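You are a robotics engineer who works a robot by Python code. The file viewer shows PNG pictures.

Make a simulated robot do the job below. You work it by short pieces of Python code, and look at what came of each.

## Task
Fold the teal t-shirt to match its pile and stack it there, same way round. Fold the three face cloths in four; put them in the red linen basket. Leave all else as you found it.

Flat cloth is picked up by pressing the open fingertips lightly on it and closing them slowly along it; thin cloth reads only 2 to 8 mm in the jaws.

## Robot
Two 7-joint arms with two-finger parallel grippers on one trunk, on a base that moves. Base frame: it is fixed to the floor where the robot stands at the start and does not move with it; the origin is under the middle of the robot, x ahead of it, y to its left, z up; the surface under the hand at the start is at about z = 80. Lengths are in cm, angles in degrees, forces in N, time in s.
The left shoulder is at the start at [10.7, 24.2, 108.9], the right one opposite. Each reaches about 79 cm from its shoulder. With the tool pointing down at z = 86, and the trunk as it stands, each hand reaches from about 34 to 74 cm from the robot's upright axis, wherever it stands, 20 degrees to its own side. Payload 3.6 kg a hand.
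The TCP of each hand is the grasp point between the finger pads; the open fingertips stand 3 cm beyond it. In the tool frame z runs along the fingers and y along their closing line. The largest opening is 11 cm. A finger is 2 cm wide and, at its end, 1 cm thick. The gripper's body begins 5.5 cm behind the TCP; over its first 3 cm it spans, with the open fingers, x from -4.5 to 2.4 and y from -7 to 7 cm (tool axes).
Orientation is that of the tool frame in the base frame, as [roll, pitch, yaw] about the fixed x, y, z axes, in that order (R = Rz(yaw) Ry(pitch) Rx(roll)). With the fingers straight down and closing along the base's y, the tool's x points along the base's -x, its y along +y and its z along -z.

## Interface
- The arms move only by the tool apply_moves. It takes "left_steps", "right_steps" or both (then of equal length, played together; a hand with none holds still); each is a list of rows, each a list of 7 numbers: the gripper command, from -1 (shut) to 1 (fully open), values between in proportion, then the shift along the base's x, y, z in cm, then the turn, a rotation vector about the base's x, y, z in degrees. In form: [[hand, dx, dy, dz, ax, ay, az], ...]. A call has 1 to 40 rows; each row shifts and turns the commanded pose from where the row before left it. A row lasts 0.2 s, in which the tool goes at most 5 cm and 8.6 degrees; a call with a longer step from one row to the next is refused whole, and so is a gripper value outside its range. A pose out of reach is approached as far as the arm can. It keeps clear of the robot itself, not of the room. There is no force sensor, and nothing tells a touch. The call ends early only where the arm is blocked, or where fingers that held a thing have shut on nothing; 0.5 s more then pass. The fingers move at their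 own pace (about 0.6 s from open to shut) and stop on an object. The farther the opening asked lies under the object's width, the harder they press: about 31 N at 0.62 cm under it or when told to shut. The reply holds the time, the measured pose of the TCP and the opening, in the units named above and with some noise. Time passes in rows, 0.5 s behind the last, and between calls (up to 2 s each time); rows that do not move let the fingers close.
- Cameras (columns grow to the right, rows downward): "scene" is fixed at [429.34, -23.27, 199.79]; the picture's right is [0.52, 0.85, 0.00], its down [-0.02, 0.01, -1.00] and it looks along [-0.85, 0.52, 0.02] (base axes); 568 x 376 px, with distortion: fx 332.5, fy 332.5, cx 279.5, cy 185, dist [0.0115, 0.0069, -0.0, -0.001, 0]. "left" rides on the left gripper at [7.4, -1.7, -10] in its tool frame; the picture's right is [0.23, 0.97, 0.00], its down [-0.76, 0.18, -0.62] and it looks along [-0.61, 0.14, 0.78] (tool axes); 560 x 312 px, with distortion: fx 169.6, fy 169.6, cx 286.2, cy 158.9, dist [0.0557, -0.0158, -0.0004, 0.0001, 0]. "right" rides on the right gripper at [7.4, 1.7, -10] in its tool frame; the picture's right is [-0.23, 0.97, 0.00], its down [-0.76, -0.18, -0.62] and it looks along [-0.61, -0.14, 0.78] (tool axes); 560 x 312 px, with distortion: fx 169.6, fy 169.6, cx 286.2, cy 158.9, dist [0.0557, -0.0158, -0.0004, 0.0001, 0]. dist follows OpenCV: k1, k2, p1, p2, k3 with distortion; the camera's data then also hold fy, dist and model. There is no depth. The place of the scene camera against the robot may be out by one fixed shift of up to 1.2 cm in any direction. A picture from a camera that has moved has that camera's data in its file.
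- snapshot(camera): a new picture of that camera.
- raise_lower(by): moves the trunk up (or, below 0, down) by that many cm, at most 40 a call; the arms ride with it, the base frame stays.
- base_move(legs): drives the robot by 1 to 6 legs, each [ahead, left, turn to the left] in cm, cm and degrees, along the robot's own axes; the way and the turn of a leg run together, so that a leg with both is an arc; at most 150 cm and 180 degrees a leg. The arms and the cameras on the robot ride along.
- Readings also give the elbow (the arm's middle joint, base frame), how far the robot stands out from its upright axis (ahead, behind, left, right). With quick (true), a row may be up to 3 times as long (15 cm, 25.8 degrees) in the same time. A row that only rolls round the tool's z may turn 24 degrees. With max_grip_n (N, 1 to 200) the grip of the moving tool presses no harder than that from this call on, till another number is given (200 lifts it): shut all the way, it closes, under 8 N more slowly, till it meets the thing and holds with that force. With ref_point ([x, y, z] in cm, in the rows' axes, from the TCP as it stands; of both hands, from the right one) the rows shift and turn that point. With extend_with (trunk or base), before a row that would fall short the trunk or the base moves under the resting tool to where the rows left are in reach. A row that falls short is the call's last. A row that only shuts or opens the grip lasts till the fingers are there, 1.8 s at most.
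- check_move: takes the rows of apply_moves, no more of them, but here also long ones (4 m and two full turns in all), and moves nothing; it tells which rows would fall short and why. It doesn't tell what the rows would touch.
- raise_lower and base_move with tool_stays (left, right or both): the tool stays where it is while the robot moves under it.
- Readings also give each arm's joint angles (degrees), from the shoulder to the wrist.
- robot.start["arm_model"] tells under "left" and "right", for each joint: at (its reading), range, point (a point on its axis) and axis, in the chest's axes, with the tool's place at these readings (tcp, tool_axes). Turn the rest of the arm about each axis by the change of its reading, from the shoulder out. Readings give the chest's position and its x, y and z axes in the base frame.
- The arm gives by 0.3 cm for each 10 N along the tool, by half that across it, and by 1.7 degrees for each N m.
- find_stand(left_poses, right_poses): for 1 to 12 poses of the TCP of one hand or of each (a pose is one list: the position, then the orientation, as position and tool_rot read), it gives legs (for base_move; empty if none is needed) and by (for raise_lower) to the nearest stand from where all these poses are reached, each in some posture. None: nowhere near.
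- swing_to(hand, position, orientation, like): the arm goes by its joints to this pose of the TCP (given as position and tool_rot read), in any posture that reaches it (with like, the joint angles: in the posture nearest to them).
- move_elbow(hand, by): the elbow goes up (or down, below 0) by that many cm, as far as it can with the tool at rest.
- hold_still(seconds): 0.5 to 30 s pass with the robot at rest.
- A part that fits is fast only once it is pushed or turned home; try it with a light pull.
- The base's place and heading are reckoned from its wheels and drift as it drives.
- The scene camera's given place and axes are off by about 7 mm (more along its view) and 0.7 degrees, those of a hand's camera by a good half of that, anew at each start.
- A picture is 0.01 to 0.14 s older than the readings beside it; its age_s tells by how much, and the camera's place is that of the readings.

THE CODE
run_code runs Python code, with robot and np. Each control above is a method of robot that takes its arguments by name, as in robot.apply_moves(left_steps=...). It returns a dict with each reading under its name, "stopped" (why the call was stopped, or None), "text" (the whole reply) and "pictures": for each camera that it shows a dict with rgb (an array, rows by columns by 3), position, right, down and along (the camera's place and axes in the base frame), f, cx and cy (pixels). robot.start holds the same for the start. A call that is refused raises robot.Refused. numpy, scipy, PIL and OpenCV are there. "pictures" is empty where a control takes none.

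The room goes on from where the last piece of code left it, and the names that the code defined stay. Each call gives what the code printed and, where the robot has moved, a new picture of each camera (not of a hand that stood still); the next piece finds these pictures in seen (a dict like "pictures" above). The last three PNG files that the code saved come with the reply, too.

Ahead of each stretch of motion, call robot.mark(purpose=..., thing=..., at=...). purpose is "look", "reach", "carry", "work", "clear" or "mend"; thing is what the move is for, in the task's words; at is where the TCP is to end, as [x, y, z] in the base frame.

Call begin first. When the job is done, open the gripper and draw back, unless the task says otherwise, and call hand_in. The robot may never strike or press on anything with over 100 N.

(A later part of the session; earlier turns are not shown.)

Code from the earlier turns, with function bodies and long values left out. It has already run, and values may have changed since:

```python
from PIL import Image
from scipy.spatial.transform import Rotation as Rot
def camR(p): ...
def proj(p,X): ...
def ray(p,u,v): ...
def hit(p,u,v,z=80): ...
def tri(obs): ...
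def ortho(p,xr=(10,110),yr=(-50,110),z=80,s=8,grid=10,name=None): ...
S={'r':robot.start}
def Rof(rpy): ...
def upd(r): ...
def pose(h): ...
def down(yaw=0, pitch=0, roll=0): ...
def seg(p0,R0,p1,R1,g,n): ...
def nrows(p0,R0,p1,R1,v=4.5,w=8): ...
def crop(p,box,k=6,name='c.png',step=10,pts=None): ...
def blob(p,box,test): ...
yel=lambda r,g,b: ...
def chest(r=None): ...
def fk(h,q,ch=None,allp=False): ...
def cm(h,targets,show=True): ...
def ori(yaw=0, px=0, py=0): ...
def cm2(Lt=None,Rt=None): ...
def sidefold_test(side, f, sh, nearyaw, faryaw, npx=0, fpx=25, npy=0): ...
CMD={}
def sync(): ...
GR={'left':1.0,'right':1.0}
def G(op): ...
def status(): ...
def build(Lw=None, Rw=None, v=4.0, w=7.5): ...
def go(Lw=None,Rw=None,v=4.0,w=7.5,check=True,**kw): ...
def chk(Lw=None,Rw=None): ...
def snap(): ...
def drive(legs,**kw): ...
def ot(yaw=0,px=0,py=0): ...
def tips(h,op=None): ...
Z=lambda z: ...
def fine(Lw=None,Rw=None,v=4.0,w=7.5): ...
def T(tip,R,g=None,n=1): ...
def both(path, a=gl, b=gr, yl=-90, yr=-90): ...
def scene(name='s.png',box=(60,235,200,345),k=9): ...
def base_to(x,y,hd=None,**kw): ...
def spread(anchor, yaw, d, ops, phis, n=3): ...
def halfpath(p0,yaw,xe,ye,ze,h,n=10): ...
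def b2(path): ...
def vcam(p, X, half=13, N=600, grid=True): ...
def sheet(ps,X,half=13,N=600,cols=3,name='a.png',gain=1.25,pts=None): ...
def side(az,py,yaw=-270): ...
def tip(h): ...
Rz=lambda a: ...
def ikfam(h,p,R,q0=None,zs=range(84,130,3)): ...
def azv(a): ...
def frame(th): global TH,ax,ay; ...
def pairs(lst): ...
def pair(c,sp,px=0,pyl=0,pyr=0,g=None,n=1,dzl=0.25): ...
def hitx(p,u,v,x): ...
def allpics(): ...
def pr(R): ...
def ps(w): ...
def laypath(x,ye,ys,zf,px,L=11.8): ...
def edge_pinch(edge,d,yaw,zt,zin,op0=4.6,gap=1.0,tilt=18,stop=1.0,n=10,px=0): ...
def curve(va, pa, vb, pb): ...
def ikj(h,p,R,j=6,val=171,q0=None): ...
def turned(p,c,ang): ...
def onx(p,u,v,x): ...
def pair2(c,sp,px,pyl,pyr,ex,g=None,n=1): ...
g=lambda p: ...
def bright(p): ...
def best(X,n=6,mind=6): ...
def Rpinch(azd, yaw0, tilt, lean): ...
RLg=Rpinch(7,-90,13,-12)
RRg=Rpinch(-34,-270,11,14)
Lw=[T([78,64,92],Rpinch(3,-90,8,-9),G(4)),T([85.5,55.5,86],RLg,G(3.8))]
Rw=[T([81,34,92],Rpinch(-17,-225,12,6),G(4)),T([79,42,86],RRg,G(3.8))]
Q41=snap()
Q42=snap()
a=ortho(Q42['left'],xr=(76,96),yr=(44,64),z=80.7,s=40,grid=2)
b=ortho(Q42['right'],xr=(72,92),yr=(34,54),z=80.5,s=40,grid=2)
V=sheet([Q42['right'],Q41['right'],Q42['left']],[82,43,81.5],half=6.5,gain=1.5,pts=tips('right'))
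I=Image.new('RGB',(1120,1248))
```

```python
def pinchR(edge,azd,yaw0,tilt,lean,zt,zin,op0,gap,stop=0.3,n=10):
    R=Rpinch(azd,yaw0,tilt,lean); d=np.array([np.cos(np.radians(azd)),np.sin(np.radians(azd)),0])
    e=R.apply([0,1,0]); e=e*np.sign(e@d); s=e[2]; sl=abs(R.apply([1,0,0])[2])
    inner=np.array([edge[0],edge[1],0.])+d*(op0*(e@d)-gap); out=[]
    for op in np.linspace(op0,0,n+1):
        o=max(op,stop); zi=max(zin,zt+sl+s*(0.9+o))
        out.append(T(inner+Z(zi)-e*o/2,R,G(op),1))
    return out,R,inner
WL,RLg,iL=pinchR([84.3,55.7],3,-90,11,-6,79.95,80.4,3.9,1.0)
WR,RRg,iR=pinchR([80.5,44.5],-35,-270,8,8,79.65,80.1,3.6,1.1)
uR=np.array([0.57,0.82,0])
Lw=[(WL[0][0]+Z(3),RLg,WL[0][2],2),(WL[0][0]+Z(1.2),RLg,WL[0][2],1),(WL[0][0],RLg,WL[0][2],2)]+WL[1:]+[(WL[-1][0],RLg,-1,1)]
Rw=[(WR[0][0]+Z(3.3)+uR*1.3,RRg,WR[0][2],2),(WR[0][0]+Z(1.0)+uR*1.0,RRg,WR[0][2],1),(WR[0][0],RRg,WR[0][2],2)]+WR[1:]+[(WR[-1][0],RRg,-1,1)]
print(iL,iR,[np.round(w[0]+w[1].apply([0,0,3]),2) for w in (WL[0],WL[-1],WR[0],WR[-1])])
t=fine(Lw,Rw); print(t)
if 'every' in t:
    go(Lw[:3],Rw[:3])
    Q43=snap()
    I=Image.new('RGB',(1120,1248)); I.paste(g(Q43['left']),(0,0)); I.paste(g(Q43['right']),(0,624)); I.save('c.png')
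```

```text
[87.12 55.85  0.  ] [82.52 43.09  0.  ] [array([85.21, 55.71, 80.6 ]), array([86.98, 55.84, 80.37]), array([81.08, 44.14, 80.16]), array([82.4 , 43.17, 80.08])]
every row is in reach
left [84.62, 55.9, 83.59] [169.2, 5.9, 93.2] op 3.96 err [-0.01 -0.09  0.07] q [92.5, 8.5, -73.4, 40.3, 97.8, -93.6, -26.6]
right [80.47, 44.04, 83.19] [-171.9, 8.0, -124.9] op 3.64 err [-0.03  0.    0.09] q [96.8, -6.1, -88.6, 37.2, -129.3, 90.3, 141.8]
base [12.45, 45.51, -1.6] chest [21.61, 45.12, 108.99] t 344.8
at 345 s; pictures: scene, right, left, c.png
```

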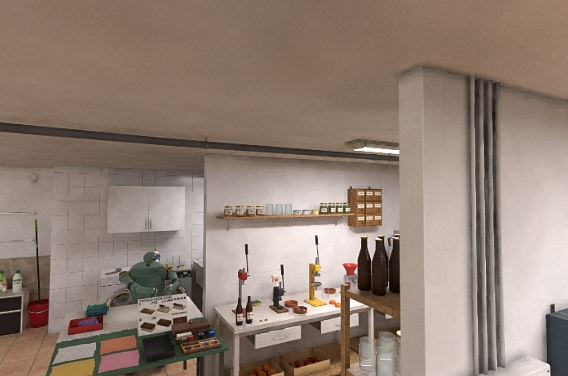

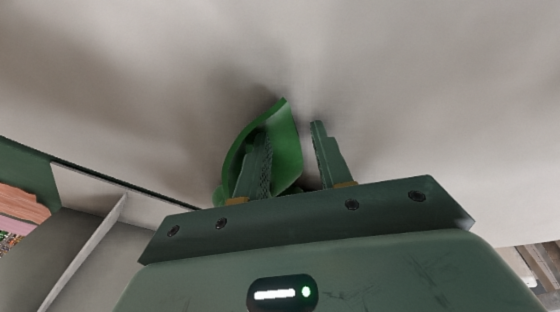

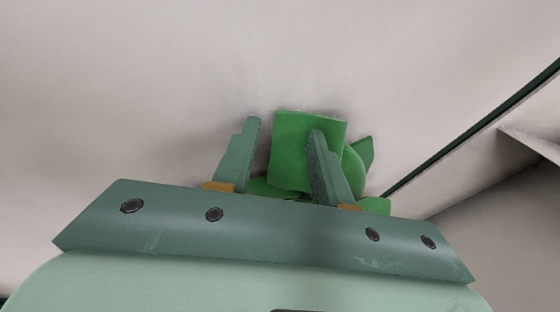

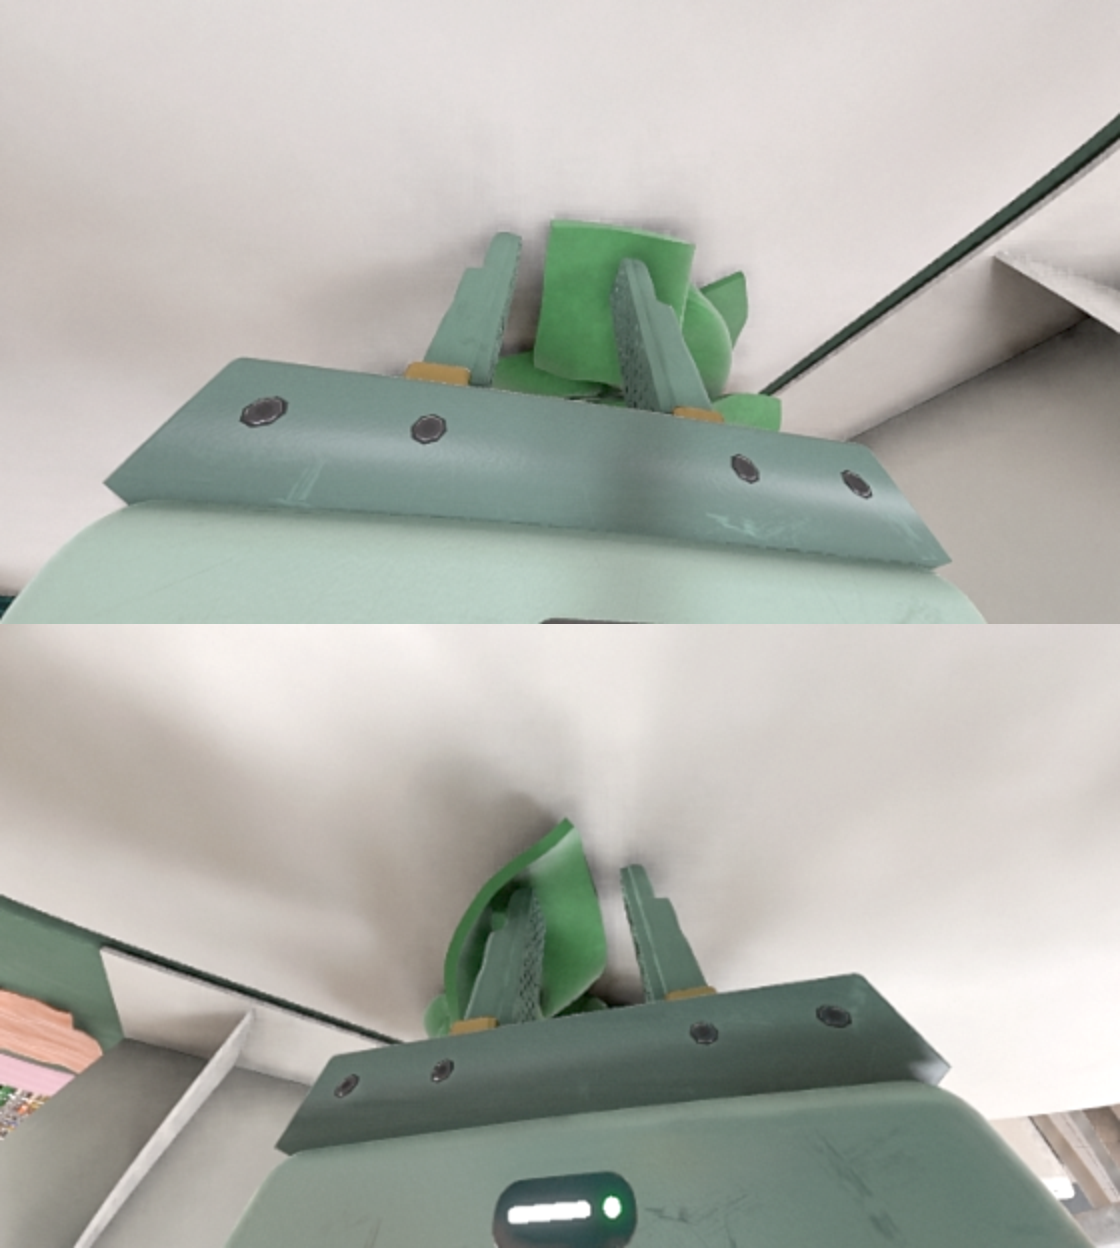

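```python
dn=lambda W,dz:[(w[0]-Z(dz),)+tuple(w[1:]) for w in W]
go(dn(Lw[2:],0.2),dn(Rw[2:],0.15))
Q44=snap()
I=Image.new('RGB',(1120,1248)); I.paste(g(Q44['left']),(0,0)); I.paste(g(Q44['right']),(0,624)); I.save('c.png')
```

```text
STOPPED stopped in row 11 (right hand): the held thing left the tool; the commanded pose is now the measured one
time_s: 348.5
left_position: [86.28, 55.94, 83.2]
left_tool_rot: [169.1, 5.9, 93.1]
left_opening: 0.4
left_joint angles: [94.3, 0.9, -71.8, 23.2, 96.6, -89.7, -37.4]
left_elbow: [54.91, 66.21, 104.01]
right_position: [81.83, 42.95, 83.17]
right_tool_rot: [-171.8, 7.7, -125.1]
right_opening: 0.36
right_joint angles: [96.9, -9.6, -88.1, 27.1, -127.8, 89.3, 135.7]
right_elbow: [53.11, 28.19, 104.69]
left joints allow a turn about the tool's z of: [130.0, -220.0]
right joints allow a turn about the tool's z of: [40.0, -310.0]
trunk travel left (down, up): [-20.3, 56.0]
robot x, y, heading: [12.45, 45.51, -1.6]
stands out: [78.0, 31.0, 30.0, 30.0]
chest position: [21.58, 45.12, 108.98]
chest axes: [[0.9684, -0.0248, -0.2481], [0.0256, 0.9997, -0.0001], [0.248, -0.0063, 0.9687]]
stopped in row 11 (right hand): the held thing left the tool; the commanded pose is now the measured one
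Traceback (most recent call last):
  File "code152", line 2, in <module>
    go(dn(Lw[2:],0.2),dn(Rw[2:],0.15))
    ~~^^^^^^^^^^^^^^^^^^^^^^^^^^^^^^^^
  File "code11", line 40, in go
    print(r['text']); sync(); raise RuntimeError('stopped')
                              ^^^^^^^^^^^^^^^^^^^^^^^^^^^^^
RuntimeError: stopped
at 348 s; pictures: scene, right, left
```

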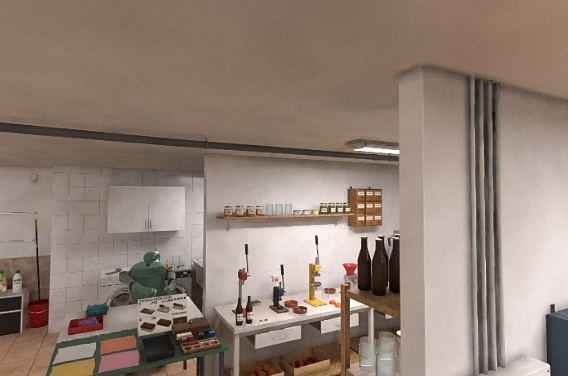

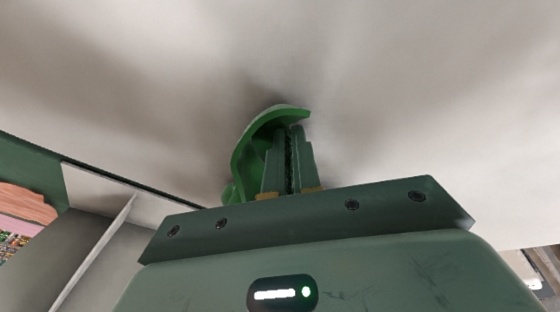

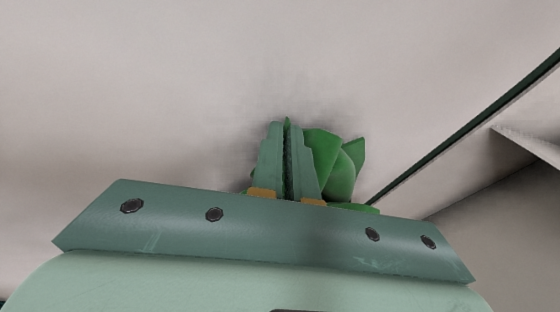

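```python
Q44=snap()
a=crop(bright(Q44['left']),(230,85,370,205),k=7,step=500); b=crop(bright(Q44['right']),(210,85,350,205),k=7,step=500)
I=Image.new('RGB',(1960,840)); I.paste(a,(0,0)); I.paste(b,(980,0)); I.save('c.png')
print(GR,tip('left'),tip('right'))
```

```text
{'left': -0.2909090909090909, 'right': -0.34545454545454546} [86.86 55.67 80.27] [82.41 43.03 80.23]
at 348 s; pictures: c.png
```

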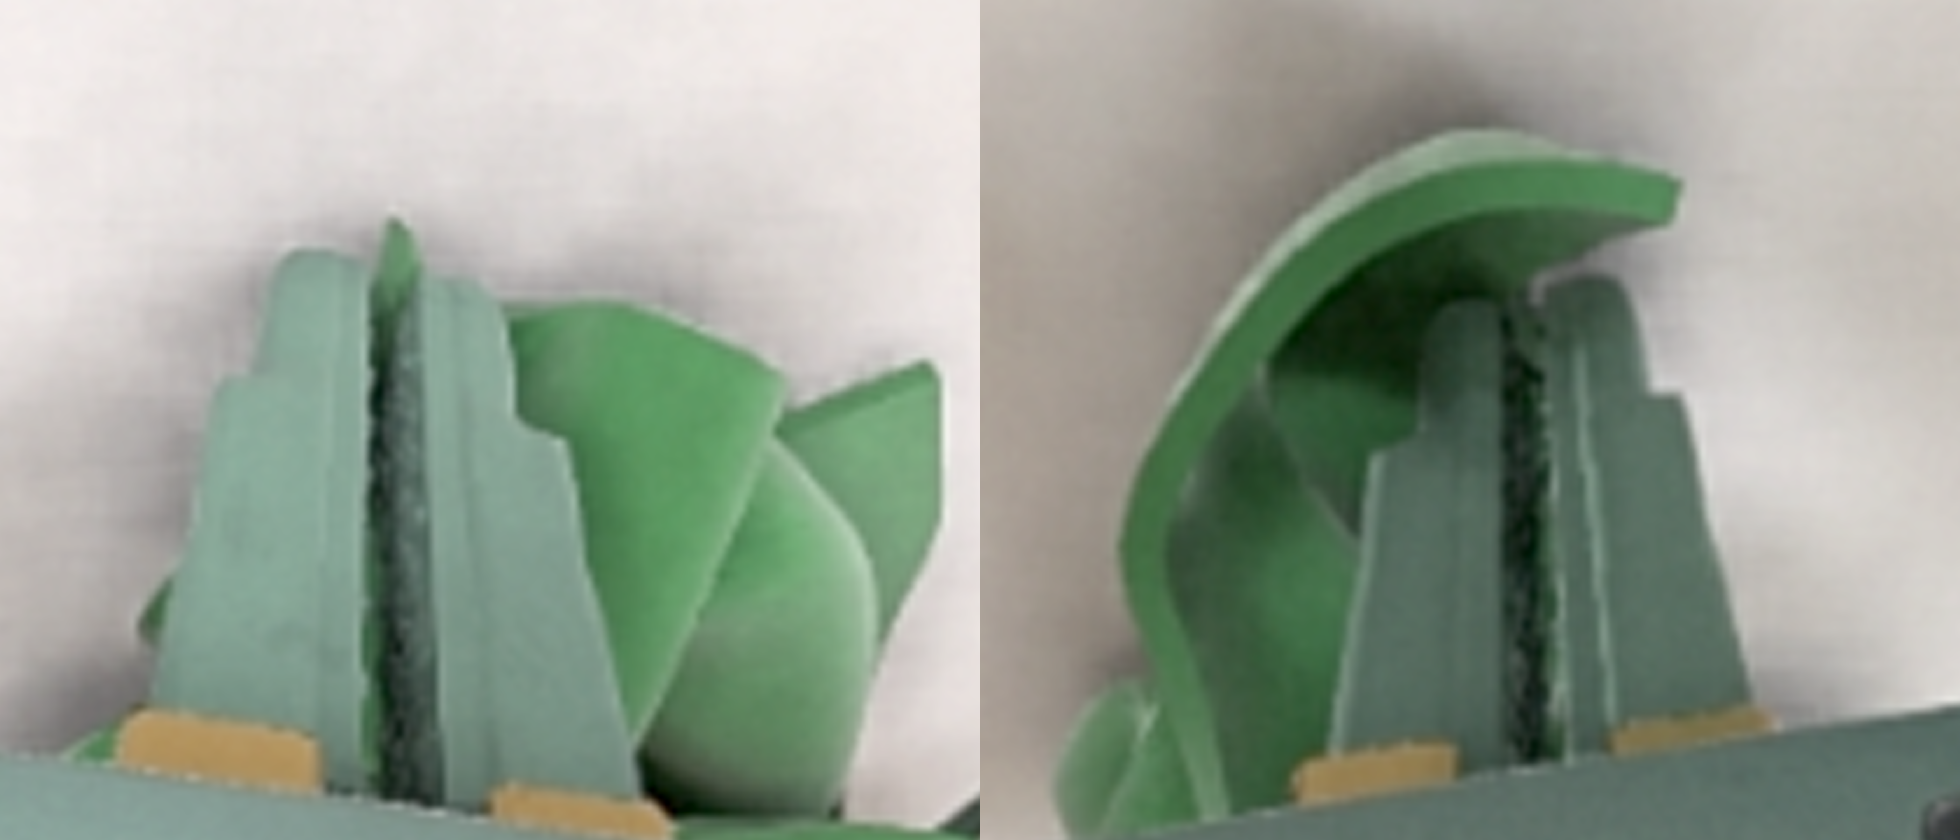

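```python
GR['left']=G(0.4); GR['right']=G(0.36)
robot.mark(purpose='mend',thing='corners of the green face cloth',at=[81,43,87])
pl,Rl_=CMD['left']; tr_=tip('right'); dR=np.array([np.cos(np.radians(-35)),np.sin(np.radians(-35)),0])
Lw=[(pl-Z(0.05),Rl_,-1,1),(pl-Z(0.05),Rl_,-1,1),(pl-Z(0.05),Rl_,-1,2)]
Rw=[T(tr_+Z(0.8)-dR*0.4,RRg,G(1.2),1),T(tr_+Z(3.2)-dR*0.6,RRg,G(2.2),1),T(tr_+Z(4.8),Rpinch(-35,-270,3,8),G(3.6),2)]
go(Lw,Rw)
Q45=snap()
ortho(bright(Q45['right']),xr=(74,94),yr=(34,54),z=80.3,s=40,grid=2,name='b.png')
a=crop(bright(Q45['left']),(230,85,370,205),k=7,step=500); b=crop(bright(Q45['right']),(210,75,350,195),k=7,step=500)
I=Image.new('RGB',(1960,840)); I.paste(a,(0,0)); I.paste(b,(980,0)); I.save('c.png')
```

```text
left [86.33, 55.92, 83.21] [169.1, 5.9, 93.1] op 0.25 err [ 0.05 -0.02  0.06] q [94.5, 0.6, -71.8, 22.4, 96.6, -89.6, -37.9]
right [81.99, 42.8, 87.97] [-176.9, 8.1, -125.0] op 3.64 err [-0.05  0.02 -0.02] q [102.1, -14.1, -86.2, 14.7, -122.9, 96.3, 123.2]
base [12.45, 45.51, -1.6] chest [21.61, 45.11, 108.98] t 349.7
at 350 s; pictures: scene, right, b.png, c.png
```

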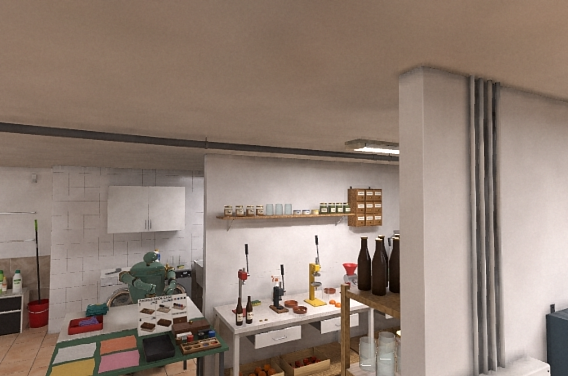

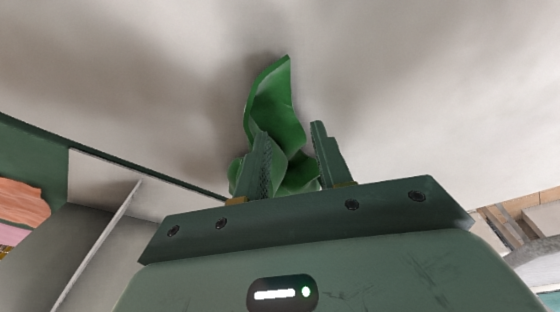

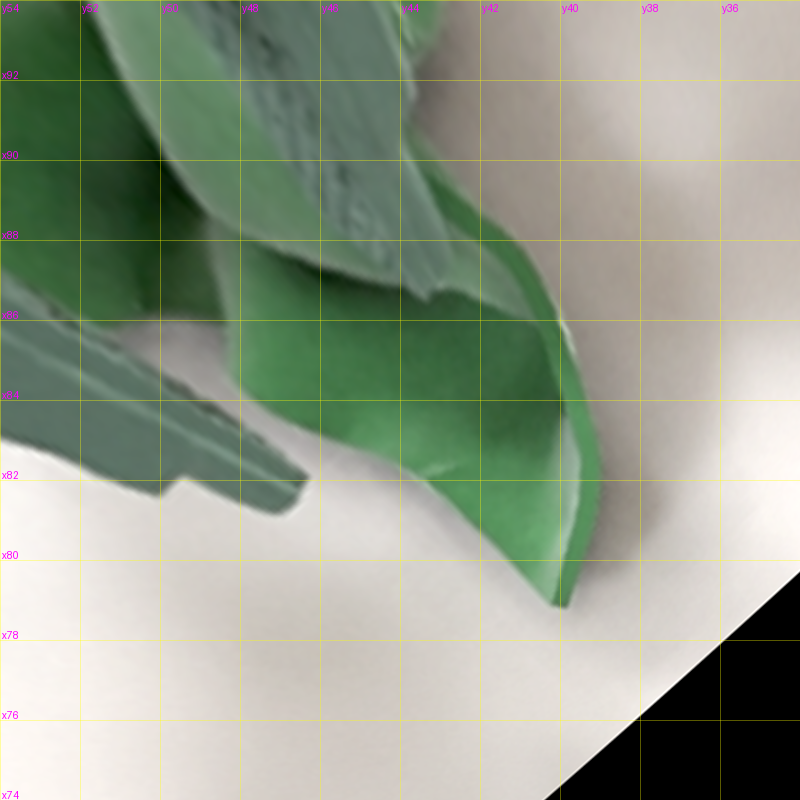

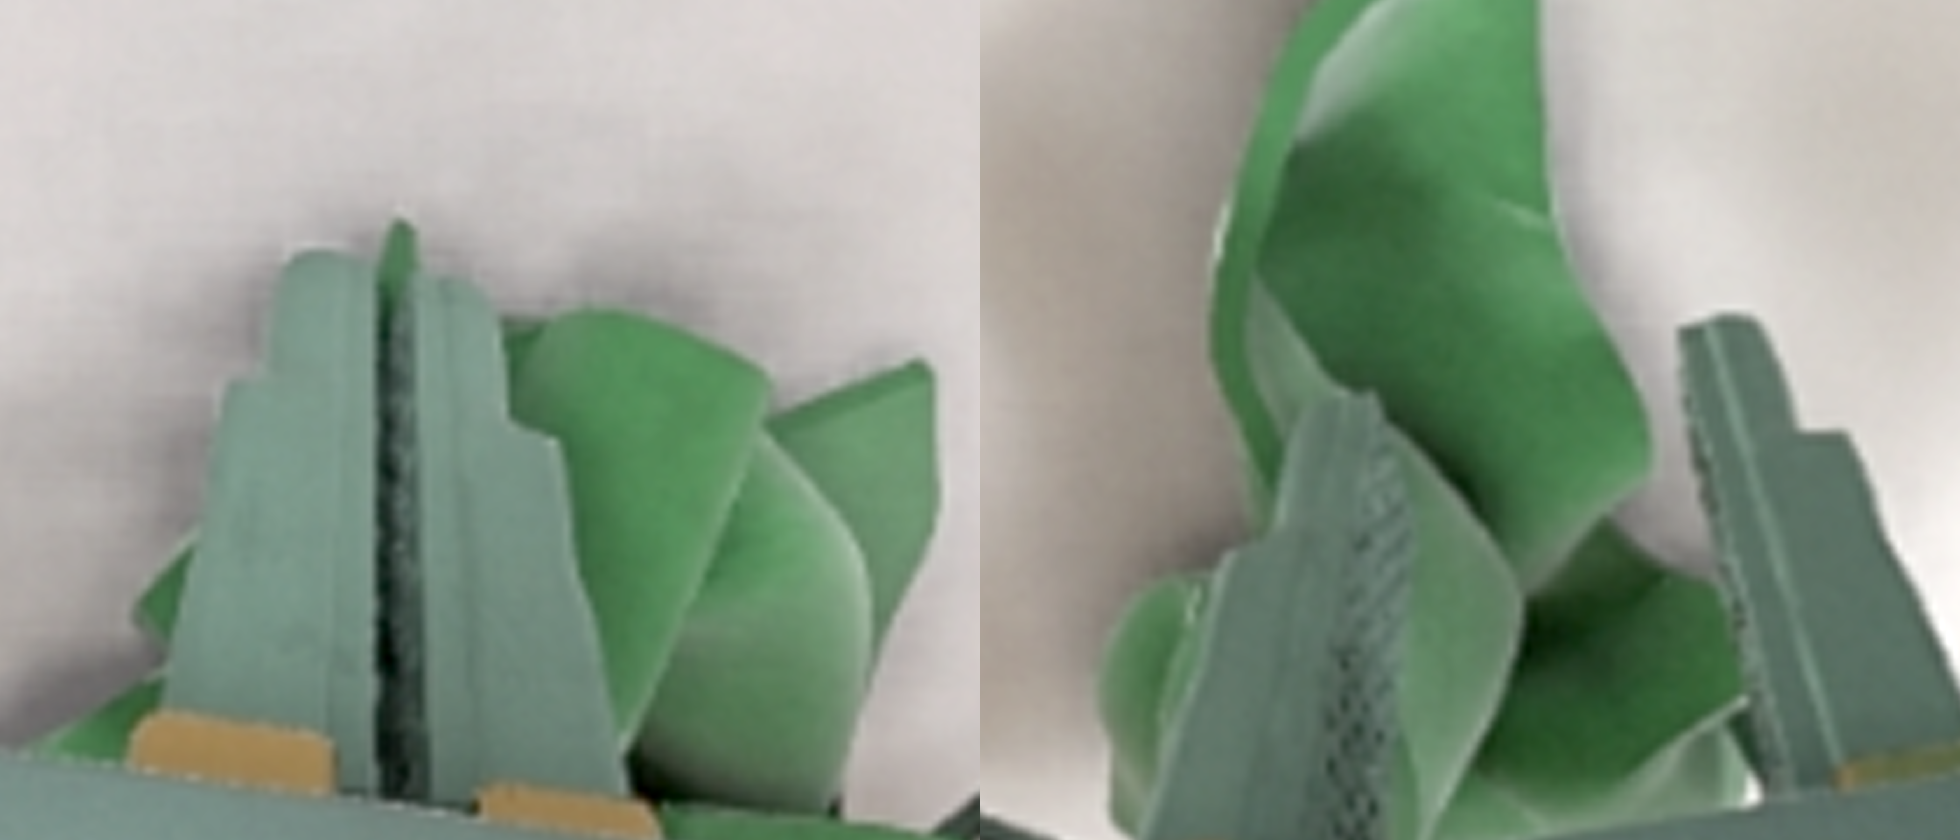

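```python
azd=-45; dR=np.array([np.cos(np.radians(azd)),np.sin(np.radians(azd)),0]); uR=np.array([-dR[1],dR[0],0])
edge=np.array([78.8,40.05,0])+uR*2.9+dR*0.4
WR,RRg,iR=pinchR(edge,azd,-270,2.5,12,79.5,79.95,3.6,1.0)
Rw=[(WR[0][0]+Z(3.3)+uR*1.2-dR*0.3,RRg,WR[0][2],2),(WR[0][0]+Z(1.0)+uR*0.9,RRg,WR[0][2],1),(WR[0][0],RRg,WR[0][2],2)]+WR[1:]+[(WR[-1][0],RRg,-1,1)]
print(edge,iR,[np.round(w[0]+w[1].apply([0,0,3]),2) for w in (WR[0],WR[-1])])
t=fine(None,Rw); print(t)
if 'every' in t:
    go(None,Rw[:3])
    Q46=snap()
    crop(bright(Q46['right']),(210,75,370,205),k=7,step=500,name='c.png')
```

```text
[81.13 41.82  0.  ] [82.97 39.98  0.  ] [array([81.71, 41.26, 79.87]), array([82.86, 40.09, 79.94])]
every row is in reach
left [86.29, 55.96, 83.22] [169.1, 5.9, 93.1] op 0.25 err [0.01 0.02 0.07] q [94.4, 0.5, -71.8, 22.4, 96.6, -89.5, -37.9]
right [81.19, 41.03, 83.07] [-177.3, 12.4, -134.9] op 3.64 err [0.01 0.11 0.27] q [95.4, 0.8, -85.3, 42.2, -126.7, 87.8, 149.6]
base [12.45, 45.51, -1.6] chest [21.54, 45.09, 109.0] t 351.1
at 351 s; pictures: scene, right, c.png
```

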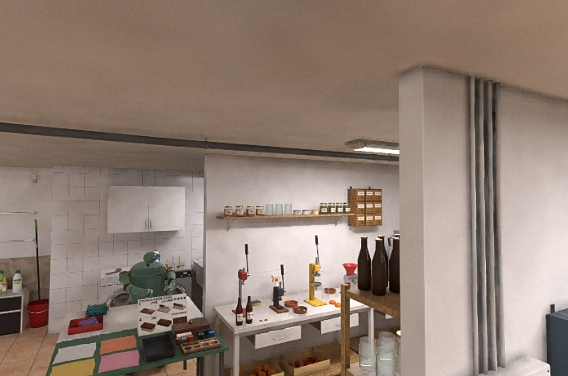

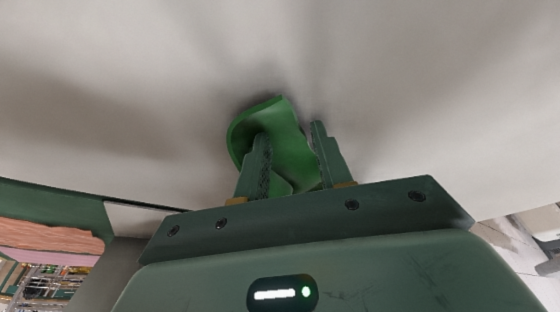

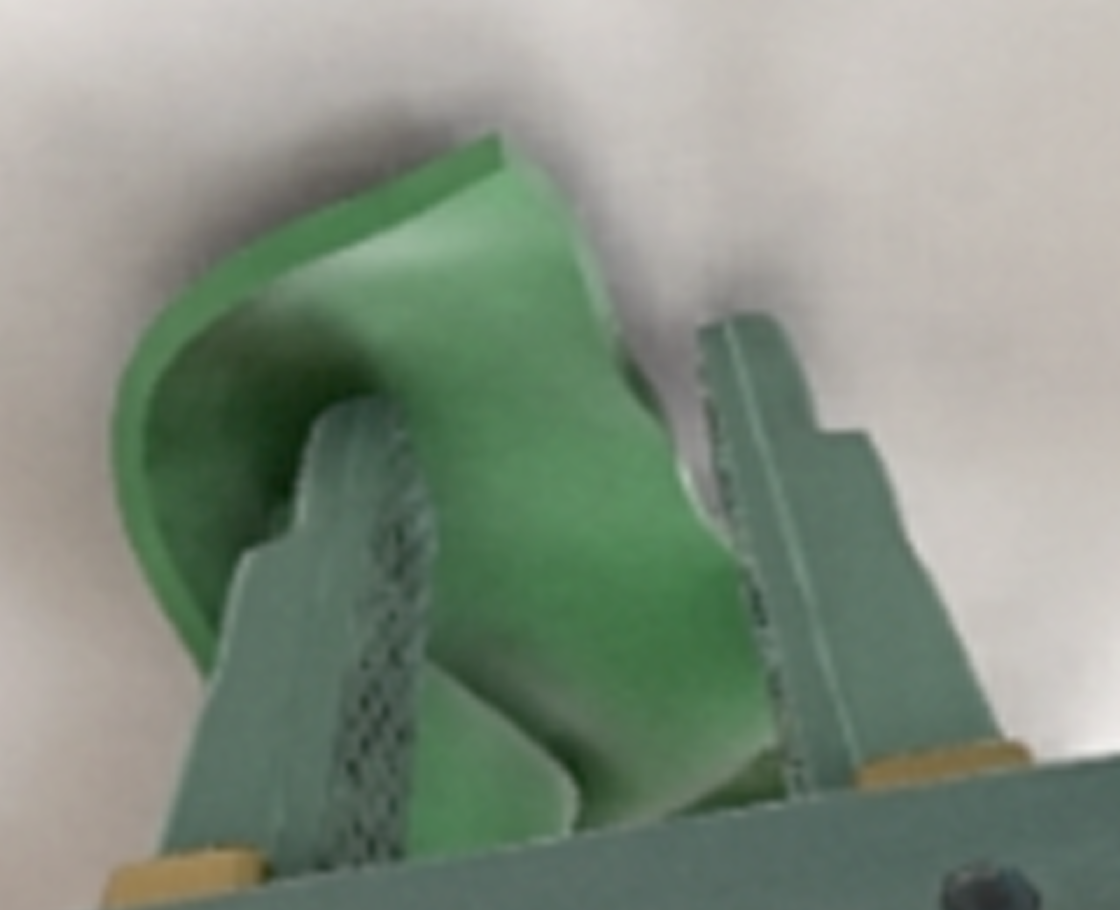

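```python
try:
    go(None,Rw[3:])
except RuntimeError as e:
    GR['right']=G(S['r']['right_opening'])
Q47=snap()
crop(bright(Q47['right']),(210,75,370,205),k=7,step=500,name='c.png')
```

```text
left [86.28, 55.94, 83.26] [169.1, 5.9, 93.1] op 0.25 err [0.   0.   0.11] q [94.4, 0.6, -71.8, 22.4, 96.6, -89.6, -37.9]
right [82.33, 39.85, 83.18] [-177.5, 12.2, -134.7] op 0.25 err [-0.    0.11  0.3 ] q [95.8, -0.8, -84.9, 35.7, -125.2, 87.7, 144.4]
base [12.45, 45.51, -1.6] chest [21.51, 45.1, 108.99] t 354.2
at 354 s; pictures: scene, right, c.png
```

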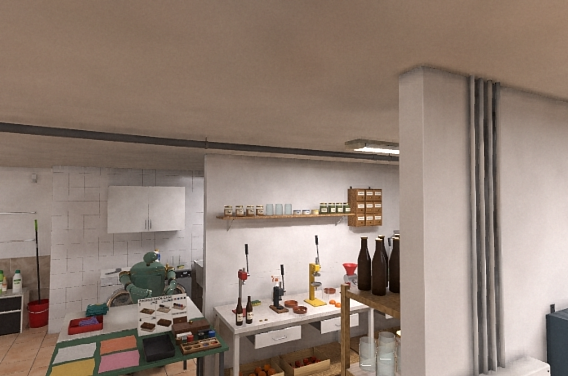

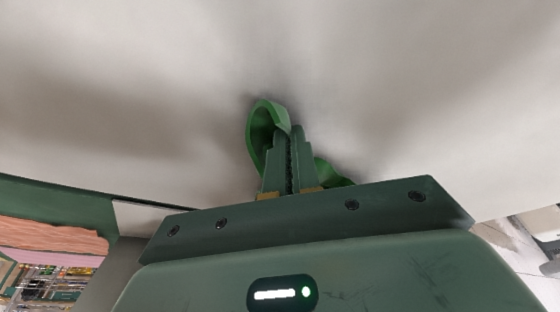

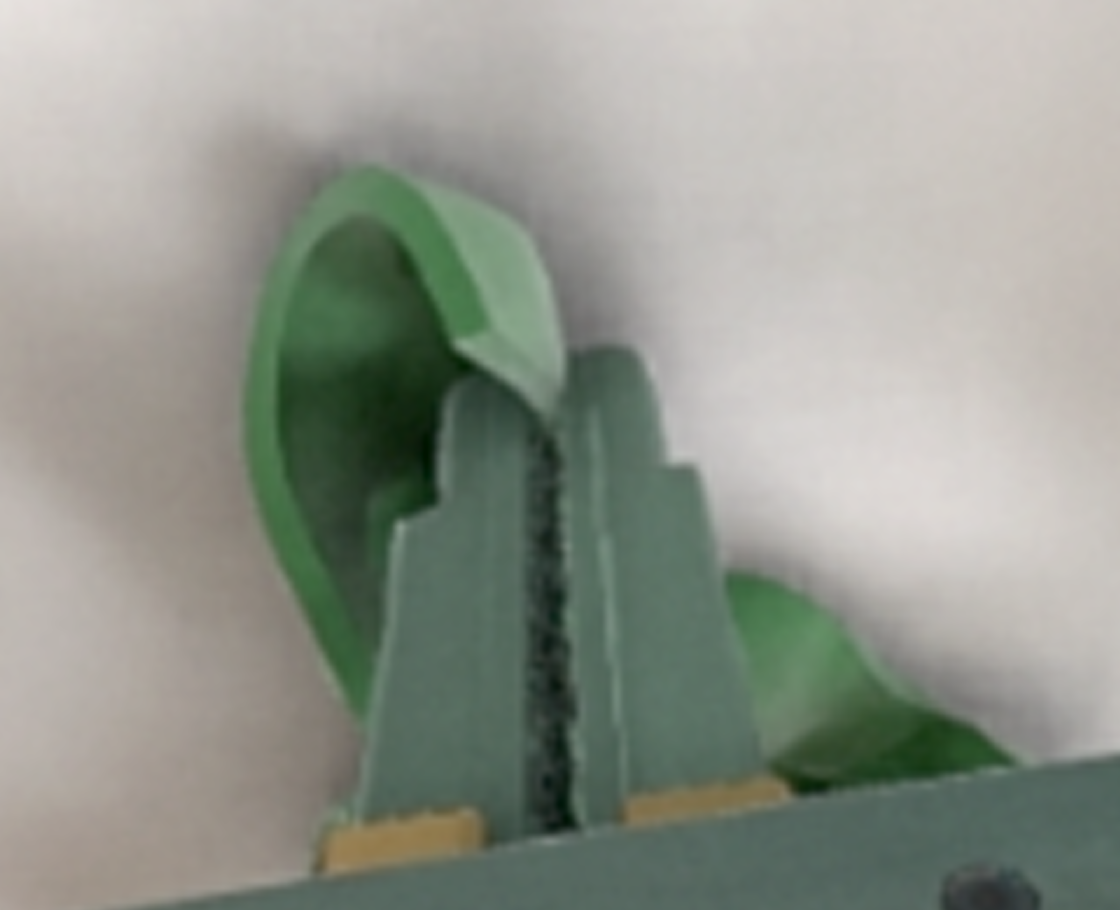

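```python
robot.mark(purpose='work',thing='green face cloth: spread it between the hands',at=[72,48,113])
tl_,tr_=tip('left'),tip('right')
Lw=[T(tl_+np.array([-1,0,3]),Rpinch(3,-90,13,-6),-1),T([81,54,93],Rpinch(2,-90,16,-6)),T([75,50,103],Rpinch(0,-90,16,-5)),T([71,47.8,110.5],Rpinch(0,-90,14,-4))]
Rw=[T(tr_+np.array([-0.7,-0.3,3]),Rpinch(-40,-270,5,11),-1),T([79,36,92.5],Rpinch(-20,-270,12,8)),T([74.5,30.5,102],Rpinch(-5,-270,15,5)),T([71,27.3,109.2],Rpinch(0,-270,14,4))]
t=fine(Lw,Rw,v=2.5); print(t)
if 'every' in t:
    go(Lw,Rw,v=2.5)
    Q48=snap()
    I=Image.new('RGB',(1120,1248)); I.paste(g(Q48['left']),(0,0)); I.paste(g(Q48['right']),(0,624)); I.save('c.png')
    scene('s.png',(110,245,190,320),10)
```

```text
every row is in reach
left [70.28, 48.04, 113.39] [165.9, 4.0, 90.2] op 0.22 err [ 0.01  0.04 -0.01] q [126.0, 13.0, -78.0, 73.5, 140.4, -127.7, 20.2]
right [70.3, 27.09, 112.05] [-165.7, 4.2, -90.0] op 0.25 err [ 0.03 -0.01 -0.05] q [131.7, 33.4, -90.1, 84.8, -115.7, 116.1, 103.3]
base [12.45, 45.51, -1.6] chest [21.58, 45.09, 108.98] t 357.9
at 358 s; pictures: scene, right, left, c.png, s.png
```

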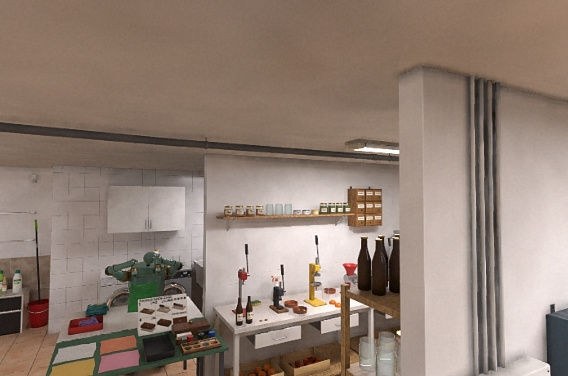

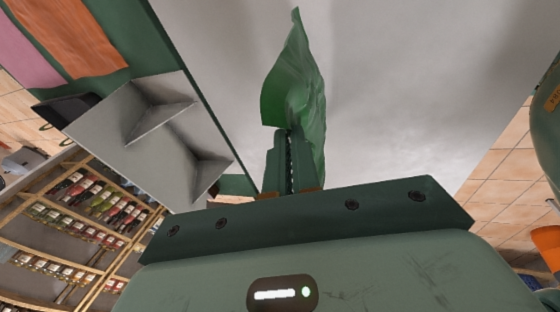

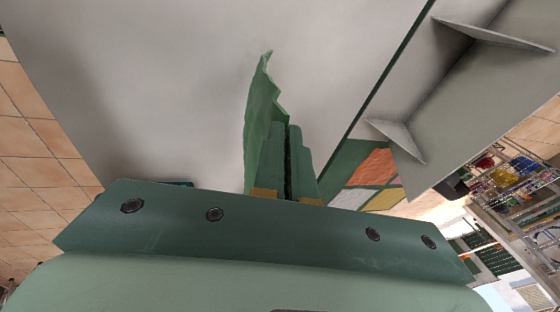

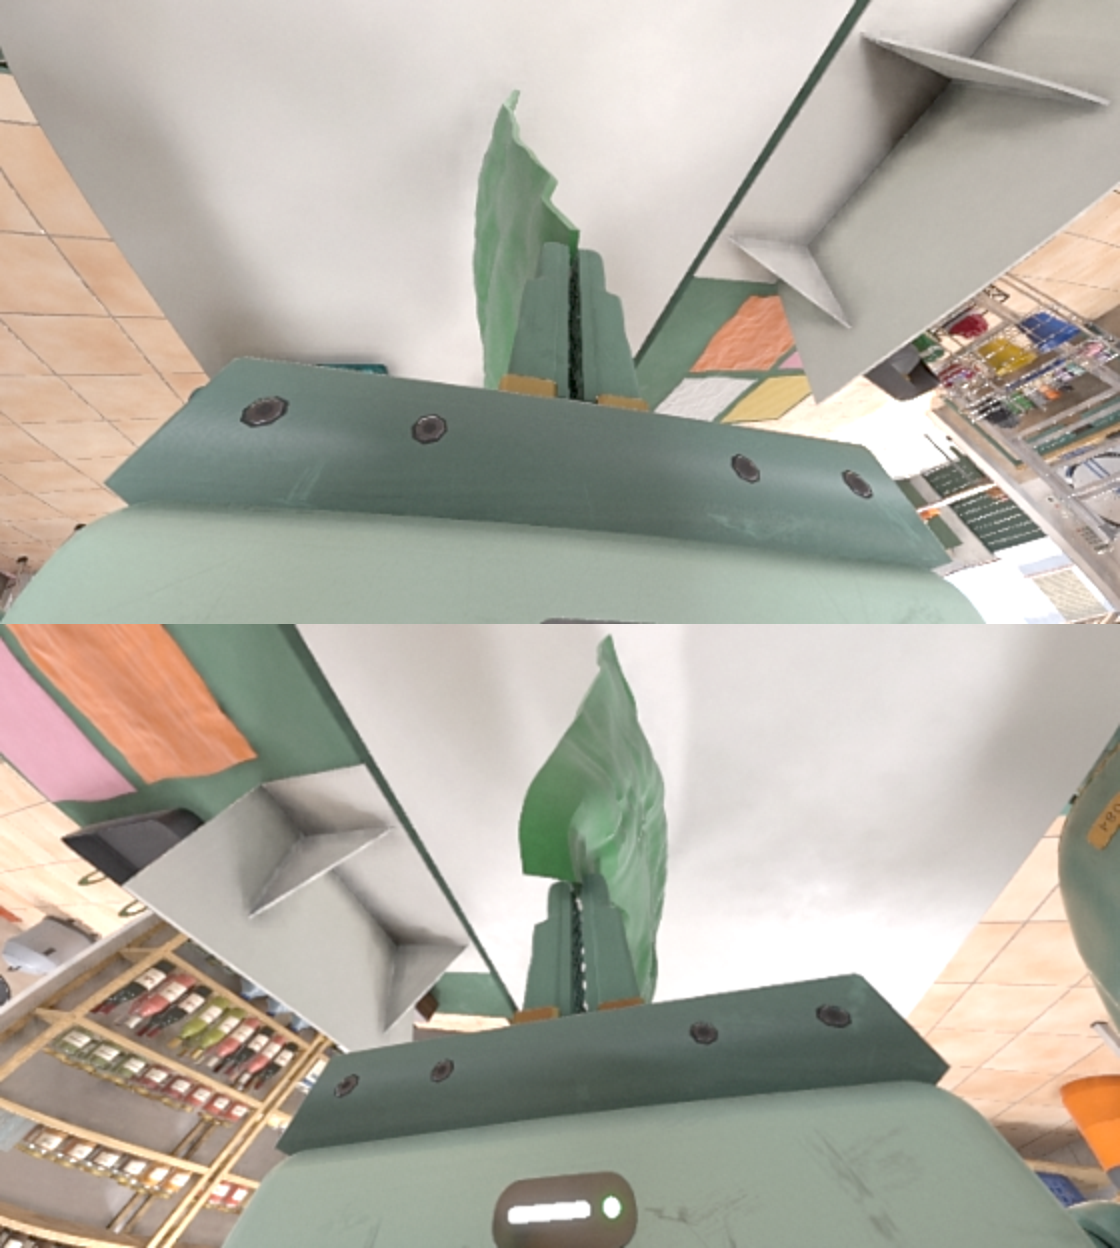

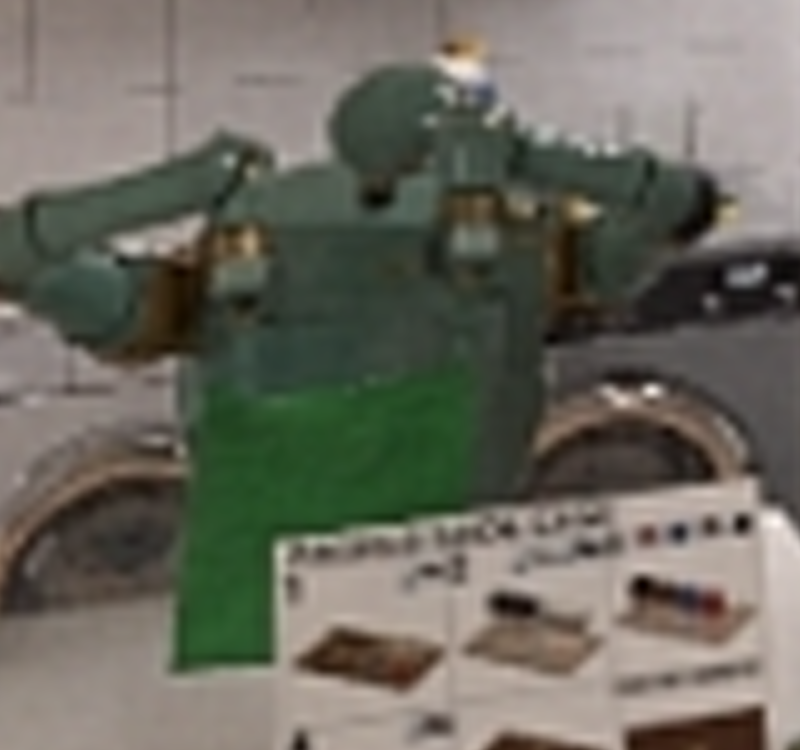

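```python
ims=[robot.snapshot(camera='scene')['pictures']['scene'] for _ in range(4)]
sc=dict(ims[0]); sc['rgb']=np.clip(np.mean([i['rgb'] for i in ims],0)*1.6,0,255).astype(np.uint8)
off=lambda X: X
crop(sc,(122,268,166,316),k=22,name='s.png',step=5,pts=[tip('left')+np.array([0,3.4,0.4]),tip('right')+np.array([0,3.4,0.4])])
for n,(u,v) in dict(tr=(205,390),tl=(478,358),br=(172,672),ml=(468,505)).items(): print(n,onx(sc,110+u/10-2.9,245+v/10+0.4,71.3))
Q49=snap()
for z in(83,):
    print('R',[hit(Q49['right'],u/2,(v-624)/2,z).round(1) for u,v in[(609,635),(635,715),(662,790),(667,860),(657,960)]])
    print('L',[hit(Q49['left'],u/2,v/2,z).round(1) for u,v in[(517,90),(490,140),(476,200),(474,280),(485,380)]])
a=crop(bright(Q49['left']),(220,35,350,165),k=7,step=500); b=crop(bright(Q49['right']),(220,35,350,165),k=7,step=500)
I=Image.new('RGB',(1820,910)); I.paste(a,(0,0)); I.paste(b,(910,0)); I.save('c.png')
```

```text
tr [ 71.3  22.5 110.3]
tl [ 71.3  47.9 109.9]
br [71.3 20.  83.6]
ml [71.3 47.1 95.2]
R [array([72.4, 20.8, 83. ]), array([70.9, 26.7, 83. ]), array([68.9, 33.8, 83. ]), array([68.9, 42.2, 83. ]), array([71.4, 60.2, 83. ])]
L [array([71.6, 48.6, 83. ]), array([69.4, 43.7, 83. ]), array([68.3, 37. , 83. ]), array([68.7, 25.3, 83. ]), array([72. ,  1.6, 83. ])]
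at 361 s; pictures: s.png, c.png
```

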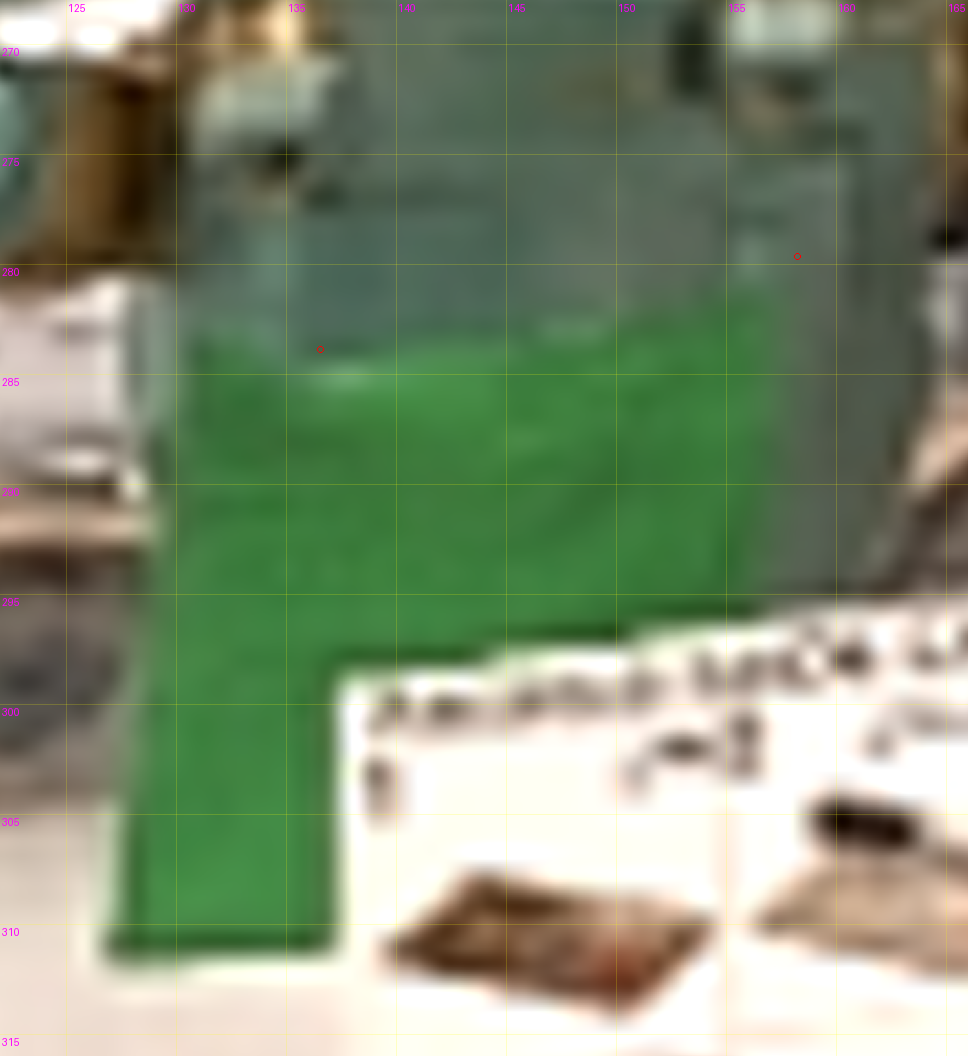

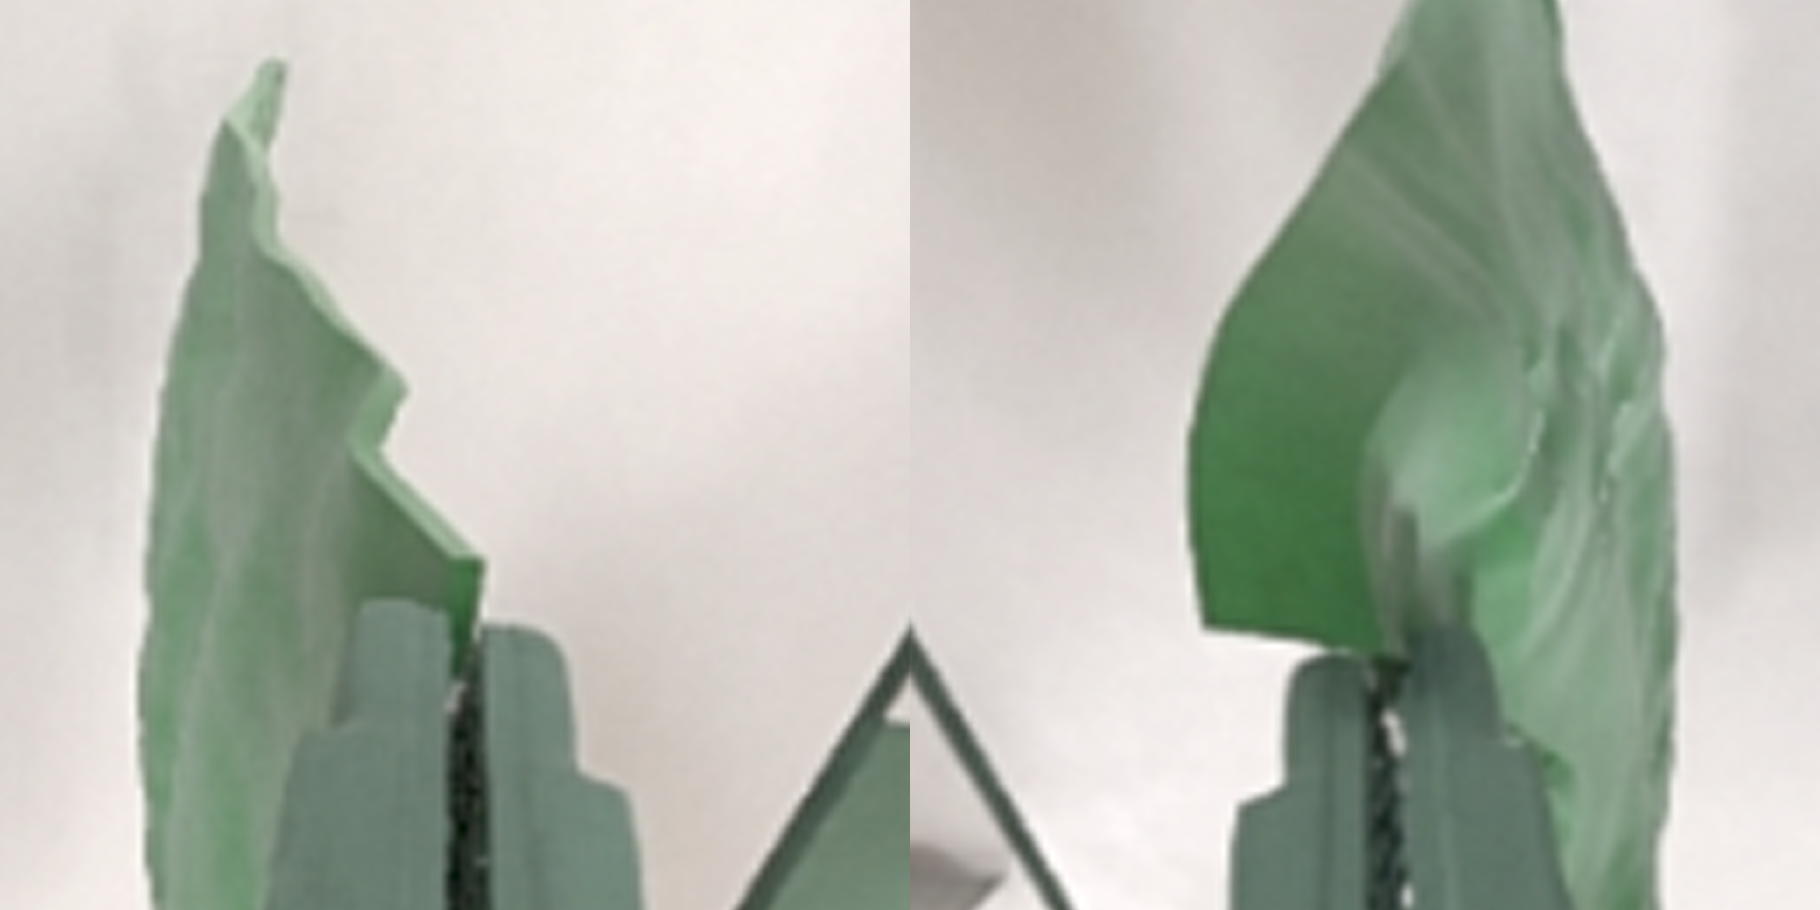

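```python
frame(-1)
lst=[([77,37.5,107.9],21.6,16,4,4,[0,0,1.0]),([73,37.5,105.5],21.8,16,3,3,[0,0,1.0]),([68,37.5,102.3],21.8,16,2,2,[0,0,0.9]),([62,37.5,97.3],21.8,16,0,0,[0,0,0.8]),([56.3,37.5,92.2],21.8,14,0,0,[0,0,0.7])]
o=[pair2(*a) for a in lst]; Lw=[x[0] for x in o]; Rw=[x[1] for x in o]
t=fine(Lw,Rw,v=2.2); print(t)
if 'every' in t:
    robot.mark(purpose='work',thing='green face cloth: lay it and fold it in half',at=[float(a) for a in Lw[-1][0]])
    go(Lw,Rw,v=2.2)
    Q50=snap()
    a=ortho(Q50['left'],xr=(50,82),yr=(16,56),z=80.4,s=22,grid=2); b=ortho(Q50['right'],xr=(50,82),yr=(16,56),z=80.4,s=22,grid=2)
    I=Image.new('RGB',(1760,704)); I.paste(a,(0,0)); I.paste(b,(880,0)); I.save('b.png')
    I=Image.new('RGB',(1120,1248)); I.paste(g(Q50['left']),(0,0)); I.paste(g(Q50['right']),(0,624)); I.save('c.png')
```

```text
every row is in reach
left [55.72, 48.43, 96.03] [166.0, 0.3, 89.1] op 0.22 err [-0.04  0.02 -0.03] q [114.5, 22.0, -87.9, 121.5, 124.2, -112.7, 46.9]
right [55.37, 26.69, 95.07] [-165.8, 0.4, -90.8] op 0.25 err [-0.01  0.08 -0.04] q [114.7, 49.7, -90.0, 134.1, -128.4, 108.2, 139.3]
base [12.45, 45.51, -1.6] chest [21.58, 45.07, 108.97] t 365.2
at 365 s; pictures: scene, right, left, b.png, c.png
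```

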